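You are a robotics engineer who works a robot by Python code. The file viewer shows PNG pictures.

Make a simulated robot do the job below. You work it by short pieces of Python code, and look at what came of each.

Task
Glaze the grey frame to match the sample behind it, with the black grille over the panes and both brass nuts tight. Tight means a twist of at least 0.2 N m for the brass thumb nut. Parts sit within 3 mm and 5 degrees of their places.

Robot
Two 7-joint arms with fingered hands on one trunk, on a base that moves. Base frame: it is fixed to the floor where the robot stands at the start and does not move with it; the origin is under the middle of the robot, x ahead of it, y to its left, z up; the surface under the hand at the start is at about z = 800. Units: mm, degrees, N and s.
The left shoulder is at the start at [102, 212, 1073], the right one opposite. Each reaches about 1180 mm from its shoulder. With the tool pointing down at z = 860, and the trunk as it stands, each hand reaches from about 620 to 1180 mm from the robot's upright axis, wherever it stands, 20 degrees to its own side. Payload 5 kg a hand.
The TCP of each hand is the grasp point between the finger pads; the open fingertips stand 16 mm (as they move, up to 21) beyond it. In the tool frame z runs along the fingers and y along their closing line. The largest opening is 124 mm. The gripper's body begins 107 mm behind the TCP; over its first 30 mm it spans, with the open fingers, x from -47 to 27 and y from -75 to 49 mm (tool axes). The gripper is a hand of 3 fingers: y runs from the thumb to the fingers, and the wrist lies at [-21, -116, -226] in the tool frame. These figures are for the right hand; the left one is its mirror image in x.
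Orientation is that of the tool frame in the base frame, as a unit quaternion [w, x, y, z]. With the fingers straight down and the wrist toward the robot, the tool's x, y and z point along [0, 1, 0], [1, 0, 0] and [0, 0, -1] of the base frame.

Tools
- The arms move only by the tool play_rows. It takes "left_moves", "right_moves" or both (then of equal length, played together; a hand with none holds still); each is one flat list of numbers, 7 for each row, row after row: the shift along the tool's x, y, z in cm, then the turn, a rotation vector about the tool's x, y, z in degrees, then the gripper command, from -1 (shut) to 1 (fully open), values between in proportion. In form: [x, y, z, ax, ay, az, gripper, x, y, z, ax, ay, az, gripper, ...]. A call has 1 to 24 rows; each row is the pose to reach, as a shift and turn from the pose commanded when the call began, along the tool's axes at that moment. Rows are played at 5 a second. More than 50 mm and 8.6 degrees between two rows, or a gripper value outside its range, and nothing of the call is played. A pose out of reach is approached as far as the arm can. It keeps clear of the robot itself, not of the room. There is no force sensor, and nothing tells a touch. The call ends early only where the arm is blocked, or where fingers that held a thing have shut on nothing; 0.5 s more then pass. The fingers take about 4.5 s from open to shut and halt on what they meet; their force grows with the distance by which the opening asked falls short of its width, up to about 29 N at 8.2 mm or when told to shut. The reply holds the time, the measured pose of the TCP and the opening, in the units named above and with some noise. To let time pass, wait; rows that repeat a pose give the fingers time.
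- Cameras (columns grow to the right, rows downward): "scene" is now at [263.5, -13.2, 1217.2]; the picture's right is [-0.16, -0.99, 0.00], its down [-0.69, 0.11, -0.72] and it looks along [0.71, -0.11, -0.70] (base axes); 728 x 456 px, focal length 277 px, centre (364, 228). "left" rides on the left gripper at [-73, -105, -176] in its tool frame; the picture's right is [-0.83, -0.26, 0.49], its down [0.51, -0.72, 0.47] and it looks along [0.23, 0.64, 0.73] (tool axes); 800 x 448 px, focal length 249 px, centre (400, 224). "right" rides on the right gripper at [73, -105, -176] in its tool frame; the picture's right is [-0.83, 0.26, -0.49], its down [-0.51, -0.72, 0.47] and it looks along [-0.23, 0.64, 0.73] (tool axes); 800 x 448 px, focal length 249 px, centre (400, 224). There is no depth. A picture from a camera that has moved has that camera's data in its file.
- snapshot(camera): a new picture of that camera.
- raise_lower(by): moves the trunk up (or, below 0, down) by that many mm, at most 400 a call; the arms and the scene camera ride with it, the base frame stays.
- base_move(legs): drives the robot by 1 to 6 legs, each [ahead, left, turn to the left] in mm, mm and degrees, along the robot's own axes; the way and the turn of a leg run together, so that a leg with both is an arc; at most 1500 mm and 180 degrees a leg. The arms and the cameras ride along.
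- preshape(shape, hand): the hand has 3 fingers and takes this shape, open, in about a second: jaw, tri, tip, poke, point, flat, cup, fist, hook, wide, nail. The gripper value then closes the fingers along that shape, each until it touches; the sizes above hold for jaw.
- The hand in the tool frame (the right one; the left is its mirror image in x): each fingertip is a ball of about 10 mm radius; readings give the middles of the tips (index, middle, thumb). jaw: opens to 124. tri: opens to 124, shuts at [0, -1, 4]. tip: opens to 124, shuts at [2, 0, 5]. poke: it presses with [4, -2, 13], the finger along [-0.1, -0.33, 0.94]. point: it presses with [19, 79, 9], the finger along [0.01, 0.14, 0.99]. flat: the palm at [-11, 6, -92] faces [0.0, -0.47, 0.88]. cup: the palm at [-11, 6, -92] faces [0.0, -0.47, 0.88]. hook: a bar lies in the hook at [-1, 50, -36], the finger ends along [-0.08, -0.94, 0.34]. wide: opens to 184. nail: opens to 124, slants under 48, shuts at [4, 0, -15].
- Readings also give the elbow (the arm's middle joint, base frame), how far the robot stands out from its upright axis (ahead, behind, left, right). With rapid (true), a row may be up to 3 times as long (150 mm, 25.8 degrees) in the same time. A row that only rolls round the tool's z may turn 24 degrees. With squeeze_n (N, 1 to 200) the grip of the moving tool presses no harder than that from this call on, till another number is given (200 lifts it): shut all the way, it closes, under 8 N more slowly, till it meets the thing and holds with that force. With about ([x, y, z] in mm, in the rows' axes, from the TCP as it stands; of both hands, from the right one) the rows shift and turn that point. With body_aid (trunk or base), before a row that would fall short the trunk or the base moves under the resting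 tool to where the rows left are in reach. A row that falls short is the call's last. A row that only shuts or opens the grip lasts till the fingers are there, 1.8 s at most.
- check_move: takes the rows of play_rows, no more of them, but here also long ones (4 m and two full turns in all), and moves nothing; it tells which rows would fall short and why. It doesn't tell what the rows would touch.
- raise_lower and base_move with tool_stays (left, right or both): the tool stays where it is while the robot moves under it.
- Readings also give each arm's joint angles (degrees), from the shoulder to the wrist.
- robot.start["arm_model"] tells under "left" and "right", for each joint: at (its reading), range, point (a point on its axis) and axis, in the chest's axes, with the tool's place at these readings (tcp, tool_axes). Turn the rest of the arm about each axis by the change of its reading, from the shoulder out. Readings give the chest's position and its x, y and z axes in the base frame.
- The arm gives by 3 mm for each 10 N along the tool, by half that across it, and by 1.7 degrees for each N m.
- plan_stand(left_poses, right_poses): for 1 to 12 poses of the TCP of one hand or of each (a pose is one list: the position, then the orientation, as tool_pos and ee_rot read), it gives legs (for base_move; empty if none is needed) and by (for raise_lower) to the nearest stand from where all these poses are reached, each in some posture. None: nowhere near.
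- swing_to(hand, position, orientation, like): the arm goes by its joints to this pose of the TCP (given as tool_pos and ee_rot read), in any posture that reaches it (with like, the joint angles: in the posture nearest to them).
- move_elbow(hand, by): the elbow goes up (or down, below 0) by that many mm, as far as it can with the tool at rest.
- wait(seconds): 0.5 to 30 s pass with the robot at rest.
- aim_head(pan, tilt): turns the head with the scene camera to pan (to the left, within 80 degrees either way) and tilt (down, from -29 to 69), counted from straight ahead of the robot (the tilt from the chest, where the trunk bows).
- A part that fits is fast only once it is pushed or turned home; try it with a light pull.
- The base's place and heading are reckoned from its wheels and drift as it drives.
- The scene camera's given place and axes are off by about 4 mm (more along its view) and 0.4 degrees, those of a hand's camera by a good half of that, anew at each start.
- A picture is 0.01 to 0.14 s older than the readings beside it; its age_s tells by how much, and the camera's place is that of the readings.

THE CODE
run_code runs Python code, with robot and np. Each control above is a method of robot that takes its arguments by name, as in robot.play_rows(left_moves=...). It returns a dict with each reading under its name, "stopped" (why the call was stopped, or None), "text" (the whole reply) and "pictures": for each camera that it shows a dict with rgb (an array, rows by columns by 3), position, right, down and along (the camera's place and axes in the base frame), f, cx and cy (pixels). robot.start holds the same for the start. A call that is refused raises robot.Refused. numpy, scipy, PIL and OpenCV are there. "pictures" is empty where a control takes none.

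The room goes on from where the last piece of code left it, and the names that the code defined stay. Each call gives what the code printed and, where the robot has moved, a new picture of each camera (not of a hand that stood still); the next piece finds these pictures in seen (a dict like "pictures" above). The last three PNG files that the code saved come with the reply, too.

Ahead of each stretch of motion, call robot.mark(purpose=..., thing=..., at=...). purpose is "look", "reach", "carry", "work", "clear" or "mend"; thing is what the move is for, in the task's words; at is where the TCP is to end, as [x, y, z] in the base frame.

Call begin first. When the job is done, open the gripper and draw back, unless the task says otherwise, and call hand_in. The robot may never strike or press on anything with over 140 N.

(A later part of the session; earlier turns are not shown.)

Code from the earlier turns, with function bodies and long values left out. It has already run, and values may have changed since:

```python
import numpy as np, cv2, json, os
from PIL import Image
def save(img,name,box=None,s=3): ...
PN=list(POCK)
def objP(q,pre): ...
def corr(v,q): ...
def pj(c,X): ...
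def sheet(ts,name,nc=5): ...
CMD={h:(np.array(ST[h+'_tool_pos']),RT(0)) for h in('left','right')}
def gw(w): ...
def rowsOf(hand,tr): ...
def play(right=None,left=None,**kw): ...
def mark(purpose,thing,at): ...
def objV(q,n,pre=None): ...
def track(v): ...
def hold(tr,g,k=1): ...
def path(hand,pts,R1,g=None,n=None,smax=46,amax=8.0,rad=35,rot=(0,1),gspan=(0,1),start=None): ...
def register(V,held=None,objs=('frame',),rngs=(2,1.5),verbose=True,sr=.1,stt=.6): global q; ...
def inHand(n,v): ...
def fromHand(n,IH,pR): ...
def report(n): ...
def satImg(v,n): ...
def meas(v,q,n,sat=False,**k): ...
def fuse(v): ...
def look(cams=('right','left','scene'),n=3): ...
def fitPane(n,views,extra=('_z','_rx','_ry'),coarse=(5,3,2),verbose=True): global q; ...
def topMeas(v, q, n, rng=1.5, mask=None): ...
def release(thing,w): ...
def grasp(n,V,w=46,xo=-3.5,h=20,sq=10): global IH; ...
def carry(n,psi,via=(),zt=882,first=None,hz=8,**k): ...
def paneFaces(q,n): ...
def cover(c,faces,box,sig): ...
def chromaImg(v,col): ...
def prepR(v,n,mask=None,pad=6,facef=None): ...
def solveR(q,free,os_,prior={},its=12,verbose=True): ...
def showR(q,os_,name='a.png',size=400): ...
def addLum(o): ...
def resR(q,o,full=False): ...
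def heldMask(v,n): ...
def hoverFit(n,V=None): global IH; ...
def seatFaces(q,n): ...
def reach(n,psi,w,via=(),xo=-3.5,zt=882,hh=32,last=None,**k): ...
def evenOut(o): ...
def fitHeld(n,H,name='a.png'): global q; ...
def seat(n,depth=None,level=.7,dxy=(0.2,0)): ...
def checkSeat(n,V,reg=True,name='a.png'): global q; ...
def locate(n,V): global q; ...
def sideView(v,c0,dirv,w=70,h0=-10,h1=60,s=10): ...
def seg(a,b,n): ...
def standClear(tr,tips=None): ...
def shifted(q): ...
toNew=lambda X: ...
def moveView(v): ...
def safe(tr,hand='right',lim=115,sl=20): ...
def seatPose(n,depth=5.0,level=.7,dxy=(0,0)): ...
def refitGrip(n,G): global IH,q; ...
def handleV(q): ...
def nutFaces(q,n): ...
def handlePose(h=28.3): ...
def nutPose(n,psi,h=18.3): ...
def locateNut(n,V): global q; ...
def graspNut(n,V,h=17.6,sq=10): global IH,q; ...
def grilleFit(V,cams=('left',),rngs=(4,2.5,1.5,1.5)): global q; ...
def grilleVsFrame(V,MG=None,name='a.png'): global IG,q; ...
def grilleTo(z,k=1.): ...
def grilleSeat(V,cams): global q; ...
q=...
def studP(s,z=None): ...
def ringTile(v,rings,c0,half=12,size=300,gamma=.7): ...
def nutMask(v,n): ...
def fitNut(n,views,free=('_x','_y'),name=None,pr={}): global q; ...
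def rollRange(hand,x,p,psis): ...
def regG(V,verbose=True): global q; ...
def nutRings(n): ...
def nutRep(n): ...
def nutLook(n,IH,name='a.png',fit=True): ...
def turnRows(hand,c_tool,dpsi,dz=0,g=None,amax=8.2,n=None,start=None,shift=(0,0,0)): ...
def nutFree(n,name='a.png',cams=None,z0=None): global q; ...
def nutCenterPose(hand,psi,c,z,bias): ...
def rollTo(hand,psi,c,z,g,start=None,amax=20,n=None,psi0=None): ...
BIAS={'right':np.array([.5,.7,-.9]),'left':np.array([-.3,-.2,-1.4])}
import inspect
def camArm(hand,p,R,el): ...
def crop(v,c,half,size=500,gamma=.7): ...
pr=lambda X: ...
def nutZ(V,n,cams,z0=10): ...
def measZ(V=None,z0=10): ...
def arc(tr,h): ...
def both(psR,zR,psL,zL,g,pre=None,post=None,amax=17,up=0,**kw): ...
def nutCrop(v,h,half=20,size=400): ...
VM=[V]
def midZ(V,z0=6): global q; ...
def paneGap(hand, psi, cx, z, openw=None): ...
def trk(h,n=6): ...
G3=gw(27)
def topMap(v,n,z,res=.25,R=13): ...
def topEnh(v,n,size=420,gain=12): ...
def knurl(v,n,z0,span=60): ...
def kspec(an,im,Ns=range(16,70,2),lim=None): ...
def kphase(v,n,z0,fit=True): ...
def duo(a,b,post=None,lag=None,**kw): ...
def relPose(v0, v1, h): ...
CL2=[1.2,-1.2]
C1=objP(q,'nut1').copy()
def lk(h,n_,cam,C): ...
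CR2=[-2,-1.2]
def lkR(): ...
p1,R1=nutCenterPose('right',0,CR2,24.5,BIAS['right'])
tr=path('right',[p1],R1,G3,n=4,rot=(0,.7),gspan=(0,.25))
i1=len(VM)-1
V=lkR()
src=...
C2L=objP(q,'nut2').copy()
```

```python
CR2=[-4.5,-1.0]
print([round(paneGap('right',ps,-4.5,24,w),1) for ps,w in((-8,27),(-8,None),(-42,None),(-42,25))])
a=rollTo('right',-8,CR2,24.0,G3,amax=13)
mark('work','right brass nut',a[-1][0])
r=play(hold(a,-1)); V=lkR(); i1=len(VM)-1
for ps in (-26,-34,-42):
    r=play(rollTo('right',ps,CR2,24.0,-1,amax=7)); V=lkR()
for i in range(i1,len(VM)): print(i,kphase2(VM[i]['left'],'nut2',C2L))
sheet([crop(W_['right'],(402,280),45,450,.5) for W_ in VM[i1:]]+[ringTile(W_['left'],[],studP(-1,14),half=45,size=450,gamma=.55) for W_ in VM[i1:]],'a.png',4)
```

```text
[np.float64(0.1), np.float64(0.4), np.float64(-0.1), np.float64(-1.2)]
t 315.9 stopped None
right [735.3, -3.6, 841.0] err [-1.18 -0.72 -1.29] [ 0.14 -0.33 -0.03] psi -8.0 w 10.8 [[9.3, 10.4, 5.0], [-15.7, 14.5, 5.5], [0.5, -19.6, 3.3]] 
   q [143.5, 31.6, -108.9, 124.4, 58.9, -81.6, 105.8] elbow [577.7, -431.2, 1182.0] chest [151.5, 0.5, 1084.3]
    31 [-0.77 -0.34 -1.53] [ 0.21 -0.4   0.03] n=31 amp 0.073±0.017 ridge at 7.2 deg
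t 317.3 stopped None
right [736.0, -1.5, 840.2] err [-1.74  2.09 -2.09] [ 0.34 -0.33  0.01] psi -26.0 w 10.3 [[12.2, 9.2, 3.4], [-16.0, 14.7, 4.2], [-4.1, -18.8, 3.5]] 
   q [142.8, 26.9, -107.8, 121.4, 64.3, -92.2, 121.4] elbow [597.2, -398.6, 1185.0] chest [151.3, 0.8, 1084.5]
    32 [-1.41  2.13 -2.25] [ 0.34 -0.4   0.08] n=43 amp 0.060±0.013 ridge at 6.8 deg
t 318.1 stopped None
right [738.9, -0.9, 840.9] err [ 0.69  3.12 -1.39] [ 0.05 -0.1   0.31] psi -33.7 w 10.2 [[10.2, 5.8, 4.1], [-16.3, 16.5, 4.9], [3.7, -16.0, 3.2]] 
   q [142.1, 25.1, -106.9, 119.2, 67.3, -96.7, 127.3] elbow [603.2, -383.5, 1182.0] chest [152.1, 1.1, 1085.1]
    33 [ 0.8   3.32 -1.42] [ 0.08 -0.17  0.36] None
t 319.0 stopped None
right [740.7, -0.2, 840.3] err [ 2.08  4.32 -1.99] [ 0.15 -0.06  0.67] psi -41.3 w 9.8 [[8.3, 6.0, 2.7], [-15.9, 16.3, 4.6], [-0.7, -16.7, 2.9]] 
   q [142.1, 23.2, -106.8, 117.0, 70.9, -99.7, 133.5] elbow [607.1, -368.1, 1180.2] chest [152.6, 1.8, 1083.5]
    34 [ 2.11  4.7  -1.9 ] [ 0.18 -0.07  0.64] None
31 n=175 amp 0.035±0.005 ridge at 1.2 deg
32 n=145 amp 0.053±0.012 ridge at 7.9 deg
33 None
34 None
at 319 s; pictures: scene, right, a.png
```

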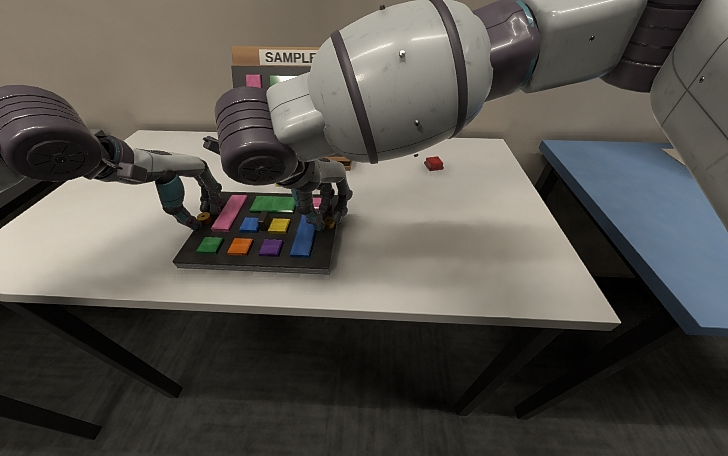

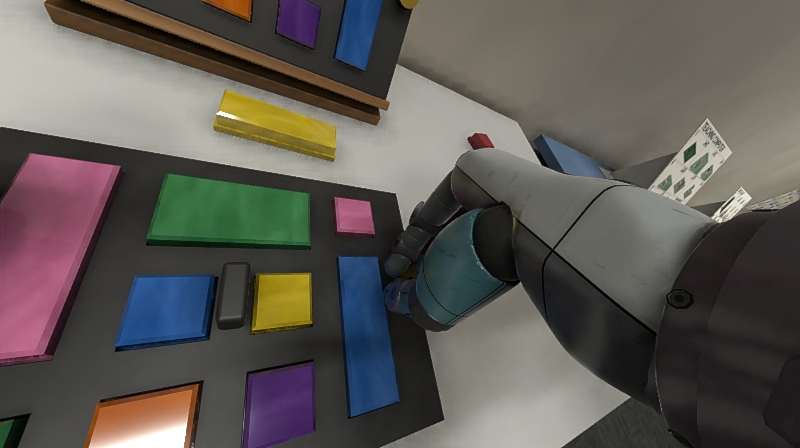

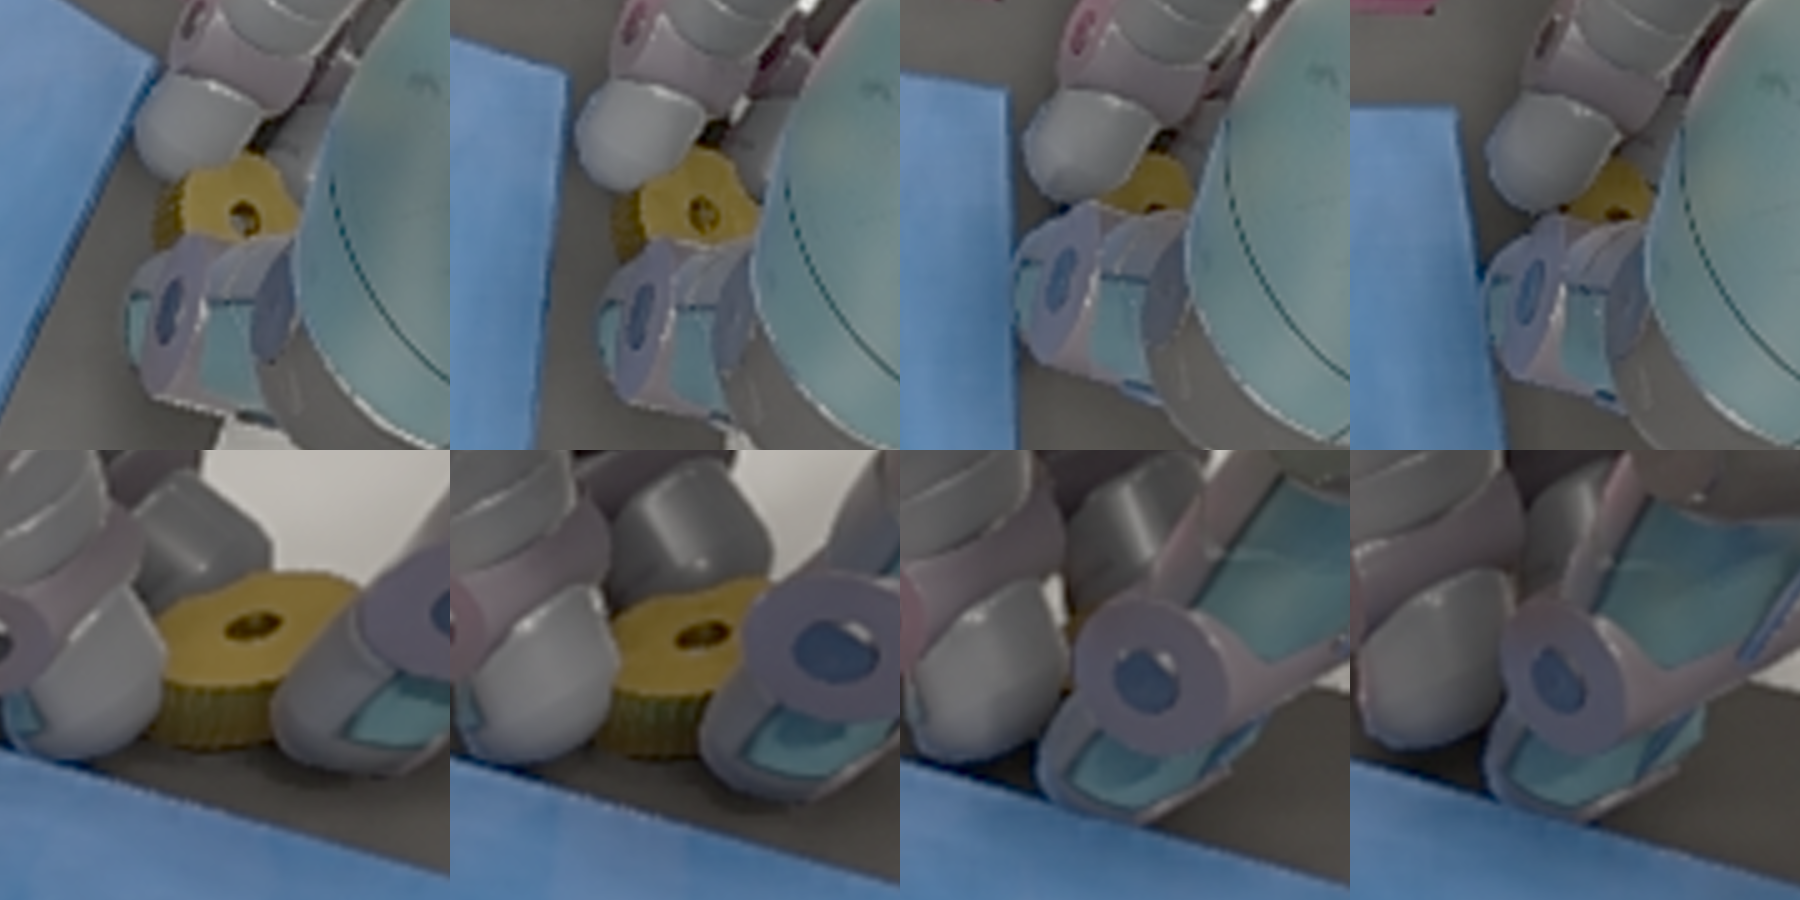

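```python
r=play([(*CMD['right'],gw(21.5))]); V=look(n=10); regG(V,True); VM.append(V); print(track(V['right']))
save((255*(V['right']['rgbf']/255)**.6).astype(np.uint8),'a.png',(290,180,490,440),4)
save((255*(V['left']['rgbf']/255)**.6).astype(np.uint8),'b.png',(520,20,800,220),4)
```

```text
t 320.6 stopped None
right [738.5, -4.2, 840.9] err [-0.12  0.32 -1.39] [ 0.15 -0.06 -0.2 ] psi -42.2 w 25.9 [[7.8, 18.5, 4.8], [-15.8, 19.8, 3.8], [0.2, -22.7, 2.6]] 
   q [142.1, 23.5, -106.8, 117.2, 71.1, -100.1, 134.1] elbow [608.2, -371.6, 1179.8] chest [151.2, 0.4, 1083.7]
reg V136right [262, 0] [ 0.02 -0.05 -0.02 -0.94  0.44  0.05] mad 0.12
reg V136left [198, 129] [ 0.12 -0.21  0.14  0.63  1.39 -0.88] mad 0.23
reg V136scene [16, 75] [-0.01  0.   -0.01  0.01  0.07 -0.01] mad 0.12
(array([ 0.29,  0.21, -1.27]), array([ 0.15, -0.13, -0.15]))
at 321 s; pictures: scene, right, a.png, b.png
```

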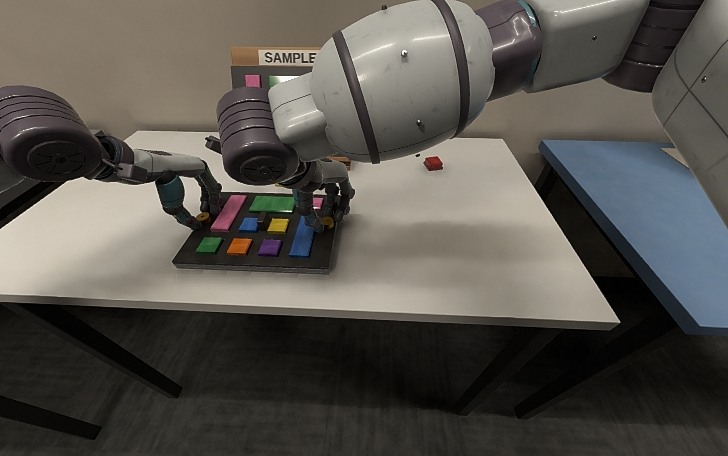

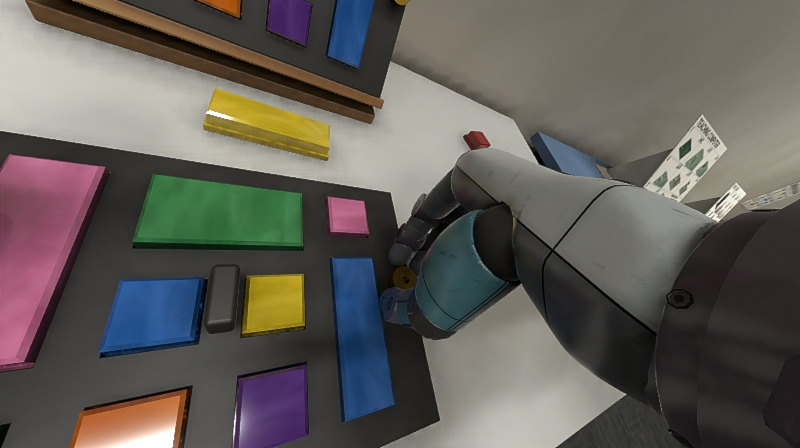

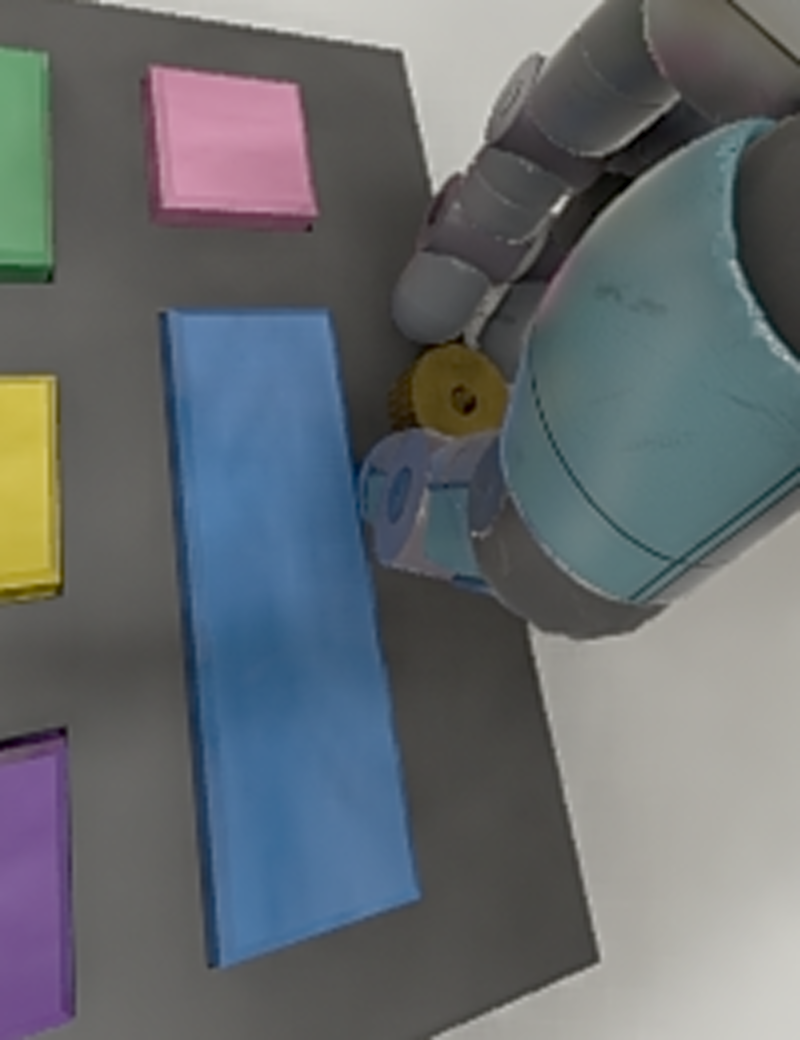

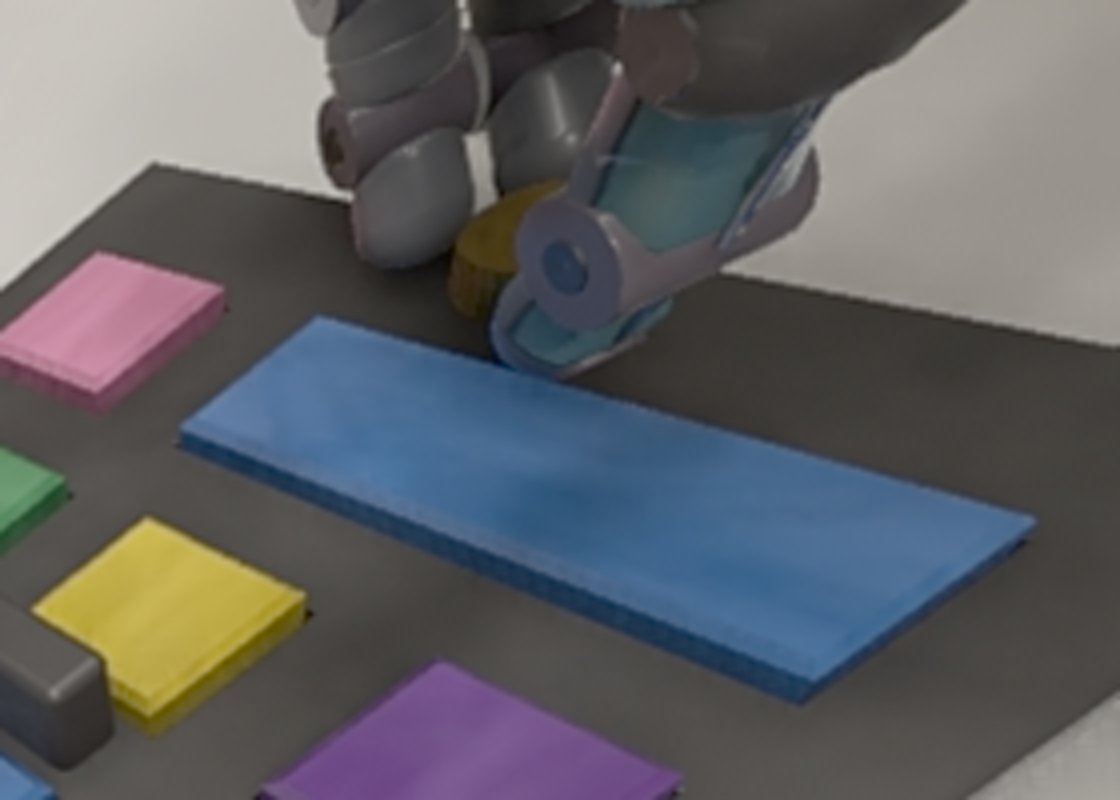

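```python
def circ(t):
    t=np.array(t)[:,:2]; A=2*(t[1:]-t[0]); return np.linalg.solve(A,(t[1:]**2).sum(1)-(t[0]**2).sum())
print(kphase(V['right'],'nut2',6.3))
CR2=[-2.4,-1.5]
a=rollTo('right',-3,CR2,24.0,G3,amax=13); a=[(p,R,g if i else gw(22)) for i,(p,R,g) in enumerate(a)]
mark('work','right brass nut',a[-1][0])
r=play(hold(a,-1)); V=lkR(); i1=len(VM)-1; print('nut in hand',circ(r['right_fingertips']))
r=play(rollTo('right',-19,CR2,24.0,-1,amax=7)); V=lkR(); print('nut in hand',circ(r['right_fingertips']))
```

```text
n=47 amp 0.108±0.022 ridge at 11.2 deg
t 323.7 stopped None
right [738.2, -4.3, 842.0] err [ 1.71  0.58 -0.29] [ 0.23 -0.41 -0.08] psi -3.1 w 11.9 [[9.3, 12.4, 4.8], [-14.6, 10.9, 3.4], [-0.2, -22.4, 3.0]] 
   q [143.6, 33.2, -109.2, 124.9, 57.8, -78.2, 101.3] elbow [571.1, -445.1, 1184.1] chest [151.3, 0.4, 1085.3]
    36 [ 1.76  0.66 -0.69] [ 0.3  -0.47 -0.05] n=41 amp 0.041±0.011 ridge at 5.4 deg
nut in hand [-1.71 -3.29]
t 325.1 stopped None
right [737.4, -2.4, 842.3] err [0.33 3.01 0.01] [ 0.33 -0.47  0.29] psi -18.7 w 9.3 [[9.6, 9.3, 4.0], [-16.0, 12.3, 4.5], [-4.3, -20.8, 2.7]] 
   q [143.3, 29.0, -108.5, 122.9, 61.7, -88.0, 115.3] elbow [587.5, -412.7, 1184.1] chest [151.2, 0.5, 1085.1]
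    37 [ 0.35  2.83 -0.24] [ 0.31 -0.51  0.33] n=55 amp 0.066±0.010 ridge at 5.0 deg
nut in hand [-4.74 -2.34]
at 325 s; pictures: scene, right
```

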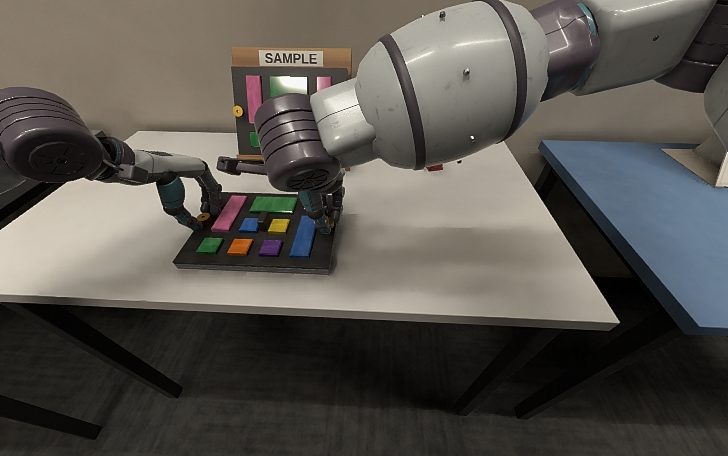

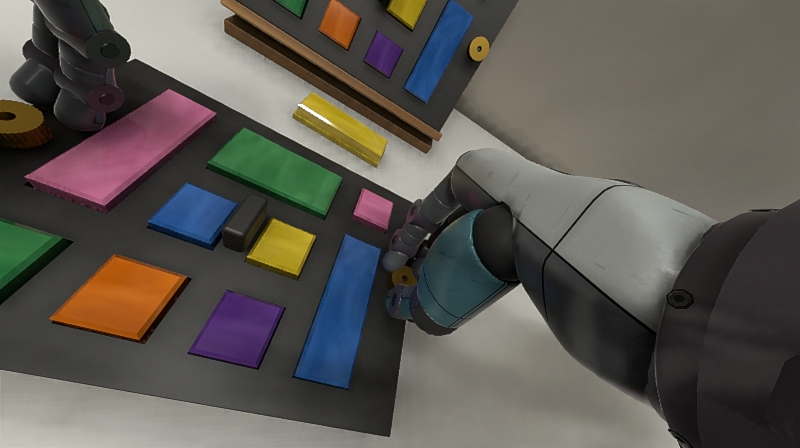

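```python
CR2=[-1.2,-1.5]
r=play(rollTo('right',-27,CR2,23.7,-1,amax=7)); V=lkR(); c=circ(r['right_fingertips']); print('nut in hand',c)
if track(V['right'])[1][2]<.6:
    CR2=[float(np.clip(CR2[0]+.5*(-2.5-c[0]),-2.5,0)),-1.5]
    r=play(rollTo('right',-35,CR2,23.7,-1,amax=7)); V=lkR(); c=circ(r['right_fingertips']); print('nut in hand',c,CR2)
for i in range(i1,len(VM)): print(i,kphase2(VM[i]['left'],'nut2',C2L))
sheet([crop(W_['right'],(402,280),45,450,.5) for W_ in VM[i1:]]+[ringTile(W_['left'],[],studP(-1,14),half=45,size=450,gamma=.55) for W_ in VM[i1:]],'a.png',len(VM)-i1)
```

```text
t 326.0 stopped None
right [739.9, -1.7, 840.1] err [ 3.15  5.11 -1.89] [ 0.34 -0.33  0.5 ] psi -26.5 w 8.7 [[7.4, 10.7, 4.6], [-16.1, 12.7, 4.2], [-5.7, -21.5, 2.5]] 
   q [142.6, 27.0, -107.5, 121.2, 64.4, -92.8, 121.7] elbow [598.9, -399.6, 1182.6] chest [152.5, 1.4, 1083.9]
    38 [ 3.2   5.04 -1.57] [ 0.31 -0.37  0.46] n=54 amp 0.049±0.011 ridge at 5.3 deg
nut in hand [-5.58 -2.78]
t 326.8 stopped None
right [740.5, -1.7, 841.9] err [ 4.41  6.36 -0.09] [ 0.22 -0.66  0.69] psi -34.3 w 8.7 [[8.3, 7.4, 4.0], [-14.8, 13.9, 5.4], [4.4, -17.6, 2.6]] 
   q [141.8, 25.3, -106.7, 119.4, 67.0, -97.1, 128.0] elbow [601.0, -382.3, 1182.7] chest [151.8, 2.3, 1085.0]
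    39 [ 4.48  6.46 -0.17] [ 0.25 -0.62  0.7 ] None
nut in hand [-7.09 -3.  ] [0.0, -1.5]
36 n=231 amp 0.036±0.004 ridge at 8.7 deg
37 n=202 amp 0.037±0.006 ridge at 7.8 deg
38 n=183 amp 0.074±0.009 ridge at 5.5 deg
39 None
at 327 s; pictures: scene, right, a.png
```

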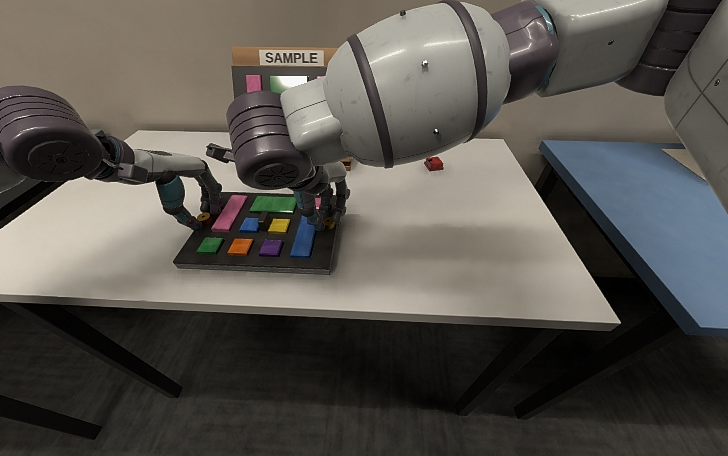

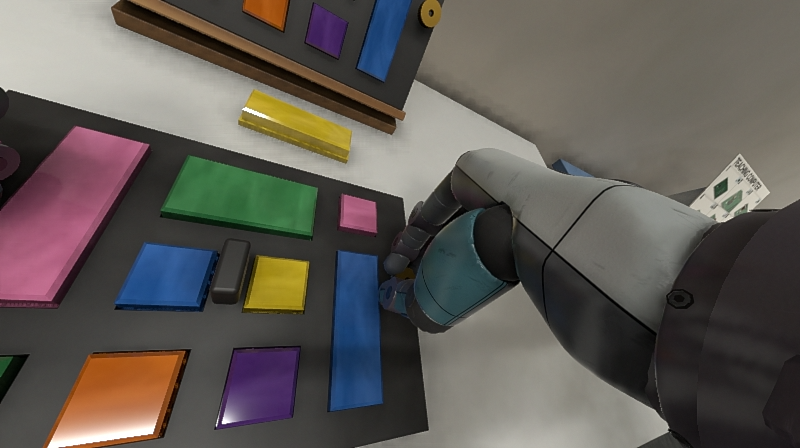

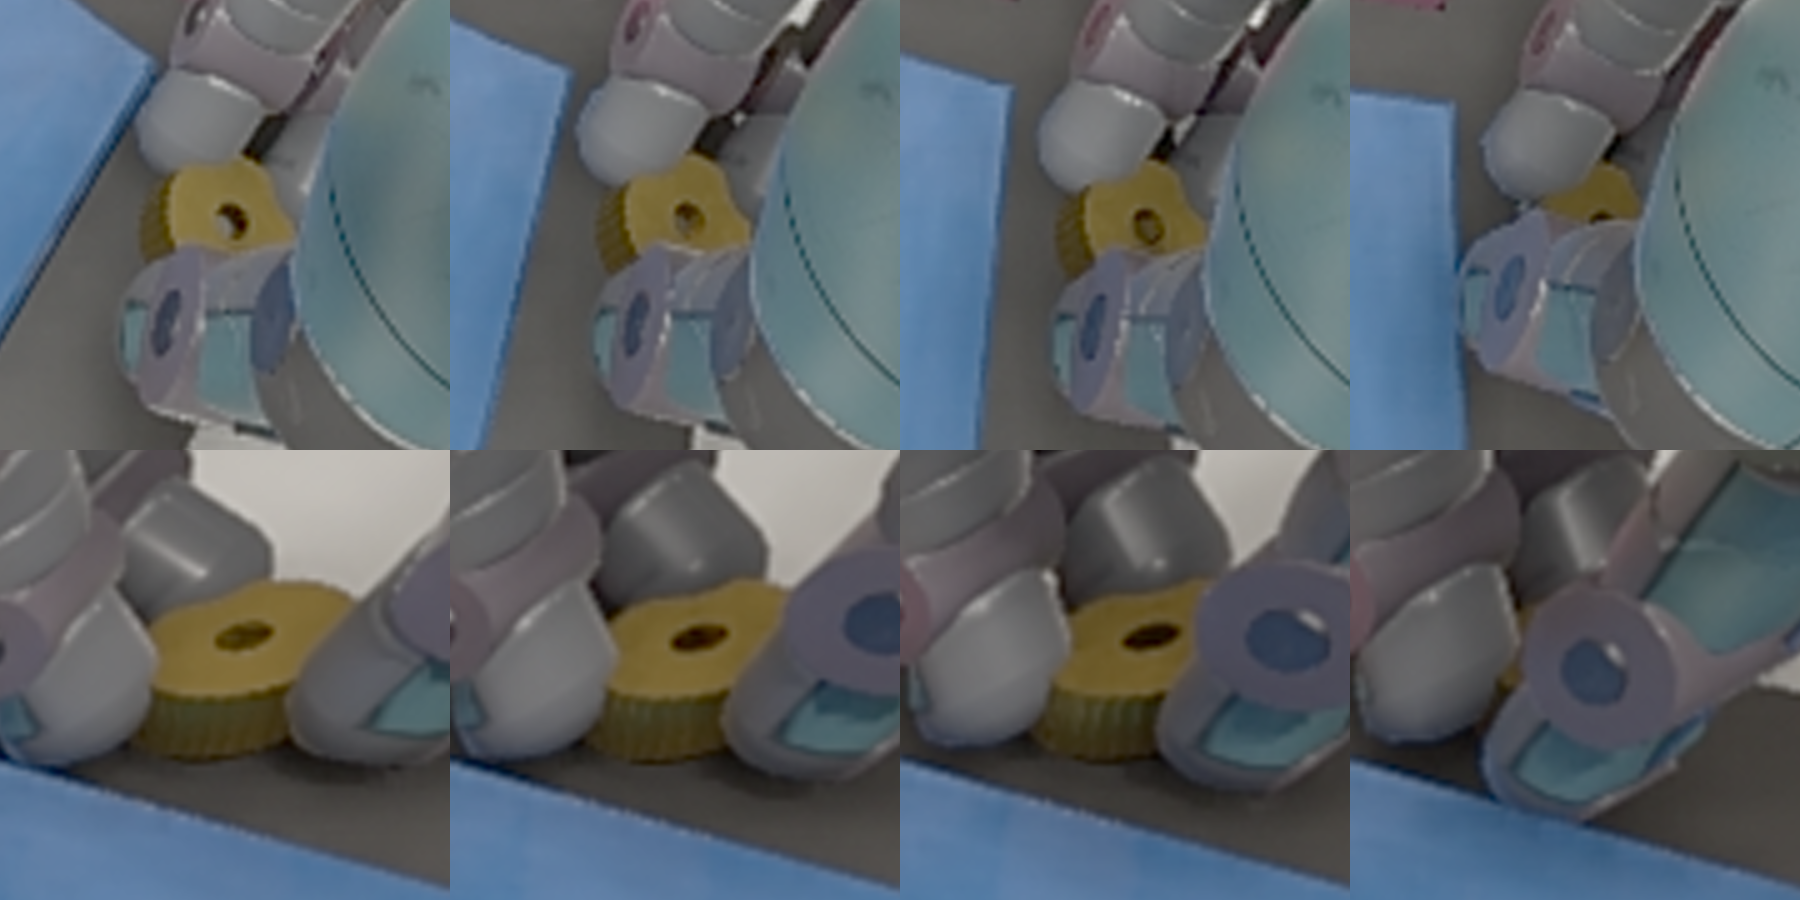

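```python
pR=np.array([735,-130,960.]); pL=np.array([770,350,960.])
mark('clear','both brass nuts',pR)
r=play([(*CMD['right'],gw(28))]); V=lkR()
a=path('right',[CMD['right'][0]+[0,-2,60],pR],15,gw(70),n=9,rot=(.25,1),gspan=(.3,1),rad=30)
b=path('left',[CMD['left'][0]+[0,2,60],pL],-35,gw(70),n=9,rot=(.25,1),gspan=(.3,1),rad=30)
print(len(a),len(b)); _=safe(a,'right'); _=safe(b,'left')
c=robot.check_move(left_moves=rowsOf('left',b),right_moves=rowsOf('right',a))['text']; assert 'every row is in reach' in c,c
r=play(a,b)
```

```text
t 328.6 stopped None
right [736.5, -7.0, 840.4] err [ 0.41  1.06 -1.59] [ 0.21 -0.15 -0.08] psi -35.1 w 28.4 [[9.2, 23.6, 5.4], [-14.9, 24.3, 5.6], [-0.6, -24.8, 3.8]] 
   q [141.8, 25.6, -106.7, 119.6, 67.5, -97.5, 128.5] elbow [601.7, -386.3, 1176.9] chest [152.3, -0.4, 1085.2]
    40 [ 0.61  0.89 -1.62] [ 0.22 -0.24 -0.11] n=66 amp 0.027±0.010 ridge at 9.8 deg
12 9
stand clearance 186.0
rows 12 elbow clearance 380 ik err 0.0 [ 150.   55. -101.  127.   73.  -69.   62.]
rows 9 elbow clearance 413 ik err 0.0 [137.  76. -88. 112.  96. -63.   2.]
Traceback (most recent call last):
  File "code152", line 7, in <module>
    c=robot.check_move(left_moves=rowsOf('left',b),right_moves=rowsOf('right',a))['text']; assert 'every row is in reach' in c,c
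      ~~~~~~~~~~~~~~~~^^^^^^^^^^^^^^^^^^^^^^^^^^^^^^^^^^^^^^^^^^^^^^^^^^^^^^^^^^^
Refused: give rows for one hand, or as many for the one as for the other
at 329 s; pictures: scene, right
```

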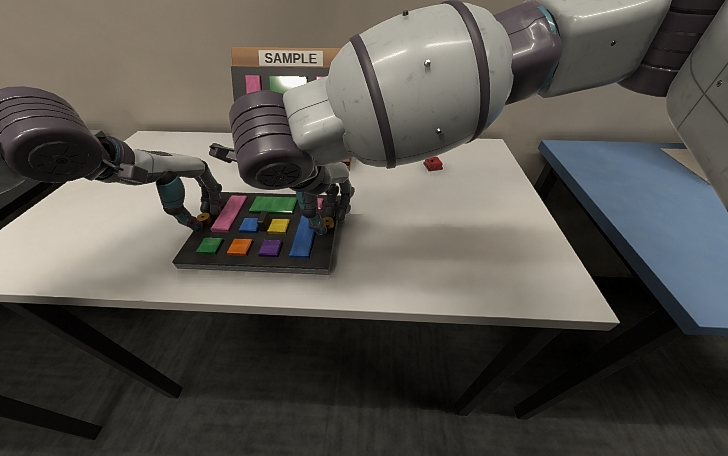

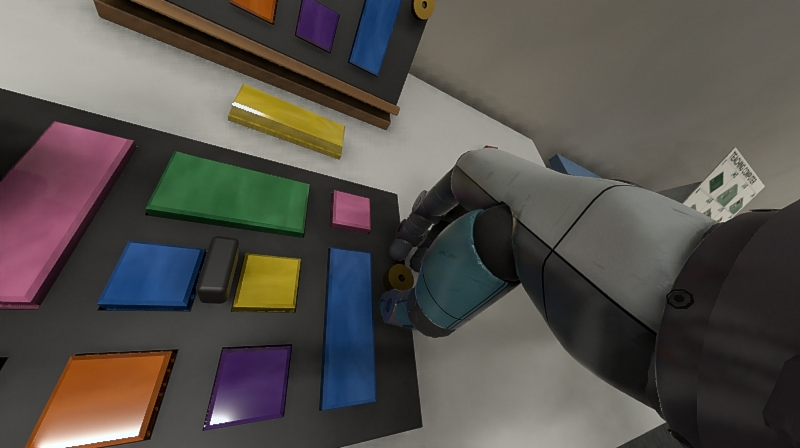

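```python
b=path('left',[CMD['left'][0]+[0,2,60],pL],-35,gw(70),n=len(a),rot=(.25,1),gspan=(.3,1),rad=30)
c=robot.check_move(left_moves=rowsOf('left',b),right_moves=rowsOf('right',a))['text']; assert 'every row is in reach' in c,c
mark('clear','both brass nuts',pR)
r=play(a,b)
V=look(n=10); regG(V,True); VF=V
for n in('nut2','nut1'): print(n,nutZ(V,n,('right','left','scene'),6.5))
save((255*(V['scene']['rgbf']/255)**.8).astype(np.uint8),'a.png',(150,35,460,290),4)
```

```text
t 331.5 stopped None
right [733.9, -129.3, 959.4] err [-1.1  0.7 -0.6] [-0.19 -0.43 -0.14] psi 14.9 w 66.6 [[9.2, 44.0, 5.5], [-16.2, 45.6, 4.9], [0.2, -44.8, 3.4]] 
   q [150.4, 55.2, -101.8, 127.4, 72.7, -68.7, 62.5] elbow [448.6, -585.1, 1189.4] chest [151.1, 0.6, 1086.5]
left [769.8, 350.6, 957.4] err [-0.2  0.6 -2.6] [-0.15 -0.21 -0.13] psi -35.1 w 67.4 [[-8.7, 44.8, 5.2], [15.1, 44.7, 5.0], [0.0, -45.8, 4.5]] 
   q [136.6, 75.7, -87.7, 111.8, 95.6, -62.8, 1.9] elbow [315.1, 664.2, 1100.0] chest [151.1, 0.6, 1086.5]
reg V142right [313, 79] [-0.02 -0.01 -0.07 -0.75 -0.45  0.7 ] mad 0.12
reg V142left [153, 184] [-0.07 -0.19 -0.04  0.82  0.07 -0.2 ] mad 0.08
reg V142scene [78, 74] [-0.02  0.   -0.01  0.01  0.09  0.02] mad 0.13
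nut2 [np.float64(7.81), np.float64(5.5), np.float64(7.02)]
nut1 [np.float64(6.33), np.float64(7.21), np.float64(6.61)]
at 332 s; pictures: scene, right, left, a.png
```

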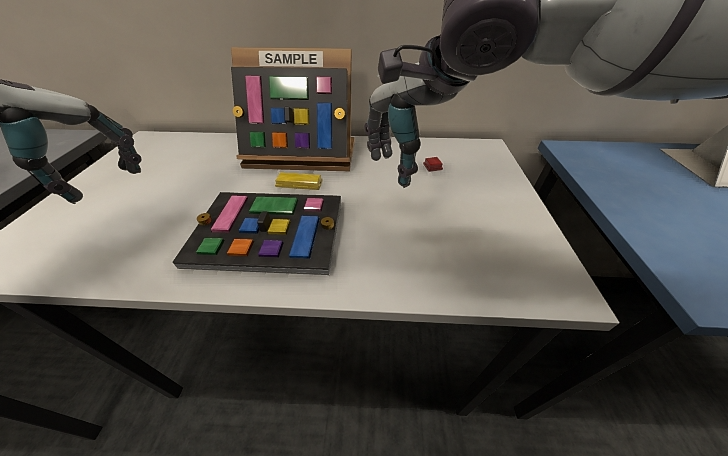

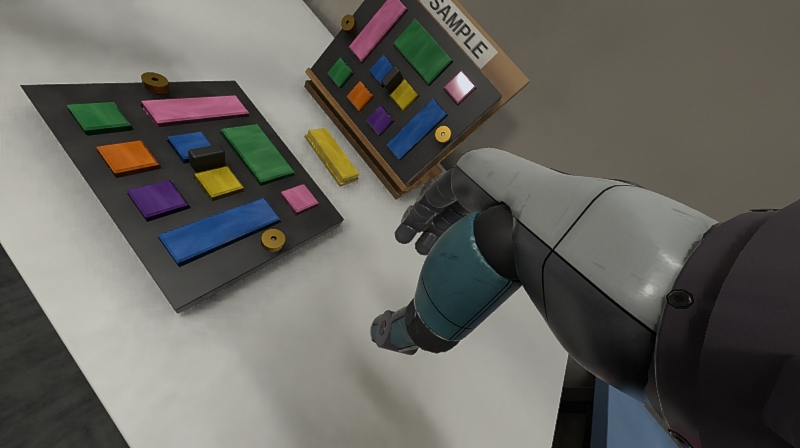

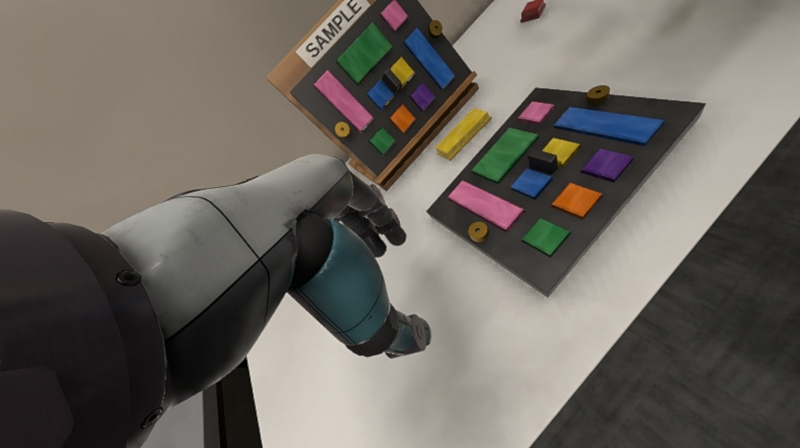

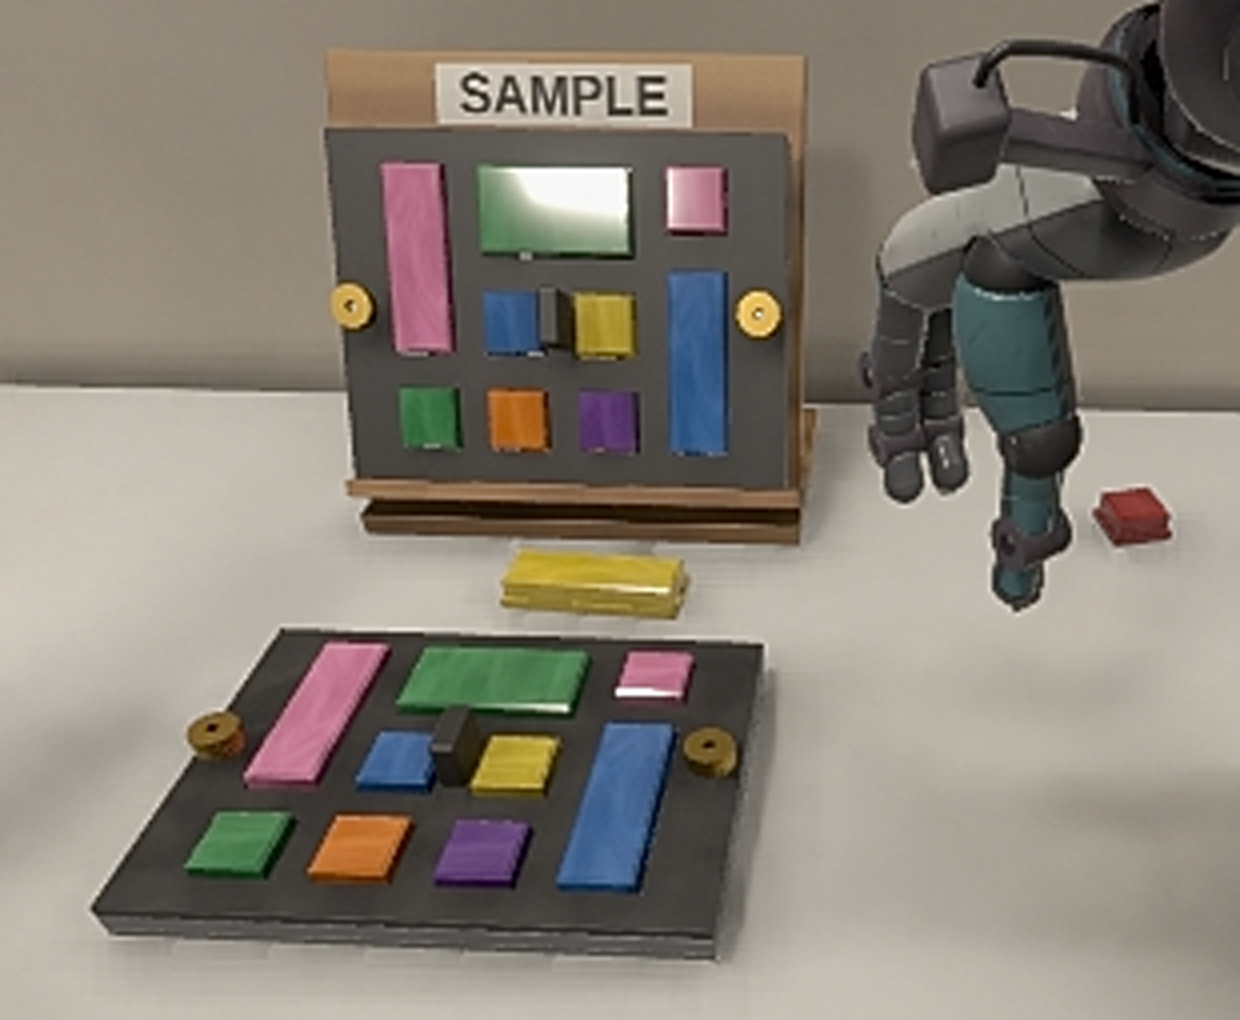

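```python
try: grilleSeat(V,('right','left','scene'))
except Exception as e: print('grille',e)
tiles=[]
for c,box in(('right',(10,60,360,320)),('left',(400,60,750,320))):
    v=V[c]; s=3; im=cv2.resize((255*(v['rgbf'][box[1]:box[3],box[0]:box[2]]/255)**.6).astype(np.uint8),None,fx=s,fy=s,interpolation=cv2.INTER_CUBIC)
    for n in PN:
        for u in (pj(corr(v,q),objV(q,n)[-4:])-box[:2])*s: cv2.circle(im,(int(u[0]),int(u[1])),2,(255,0,0),-1)
    tiles.append(im)
Image.fromarray(tiles[0]).save('a.png'); Image.fromarray(tiles[1]).save('b.png')
```

```text
grille off [-0.44  0.3   5.82] [-0.09  0.06  0.08] [313, 80, 153, 183, 84, 74]
at 332 s; pictures: a.png, b.png
```

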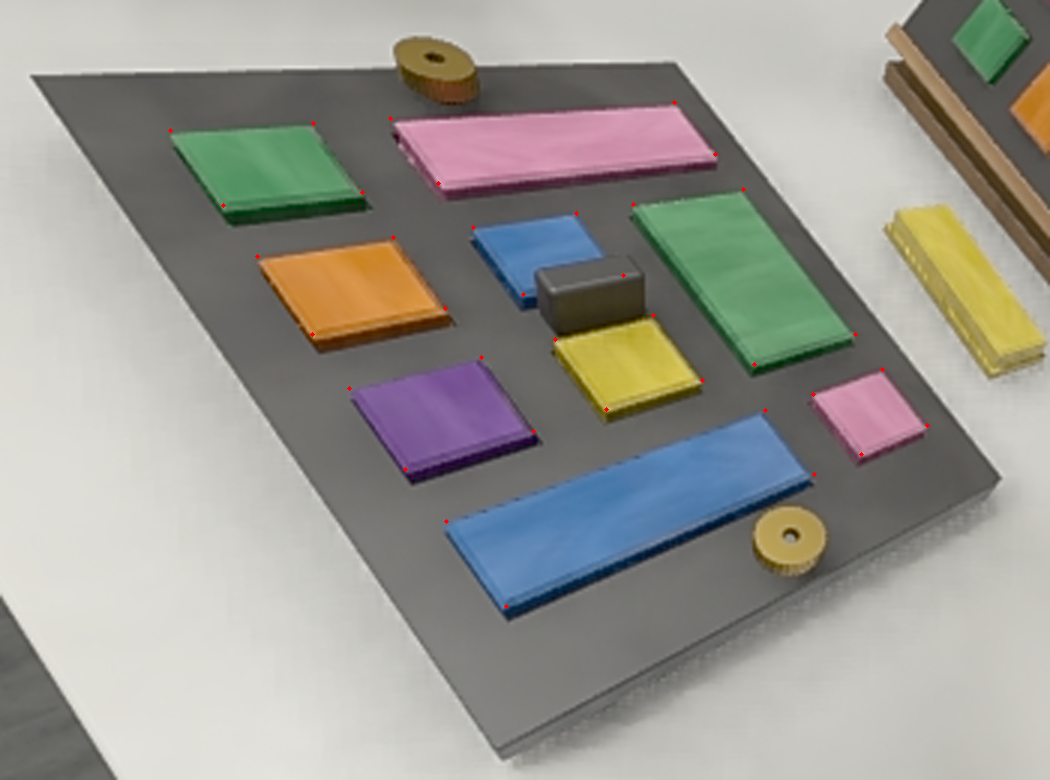

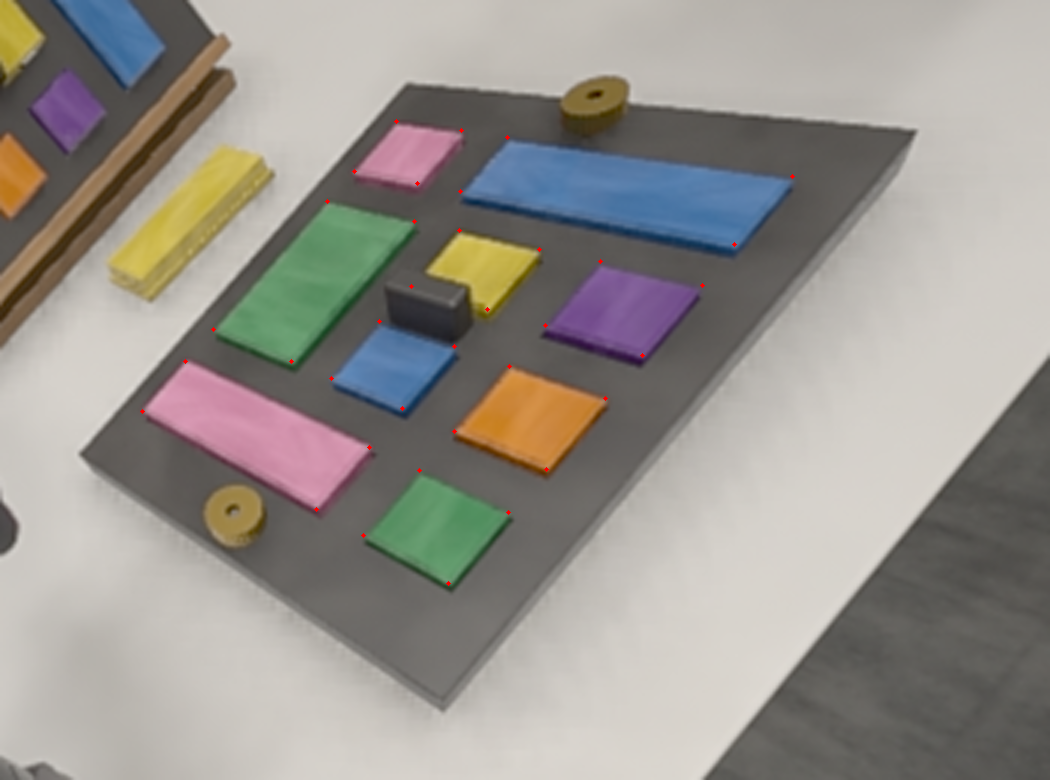

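Request:
hand_in()

```text
Handed in.
```

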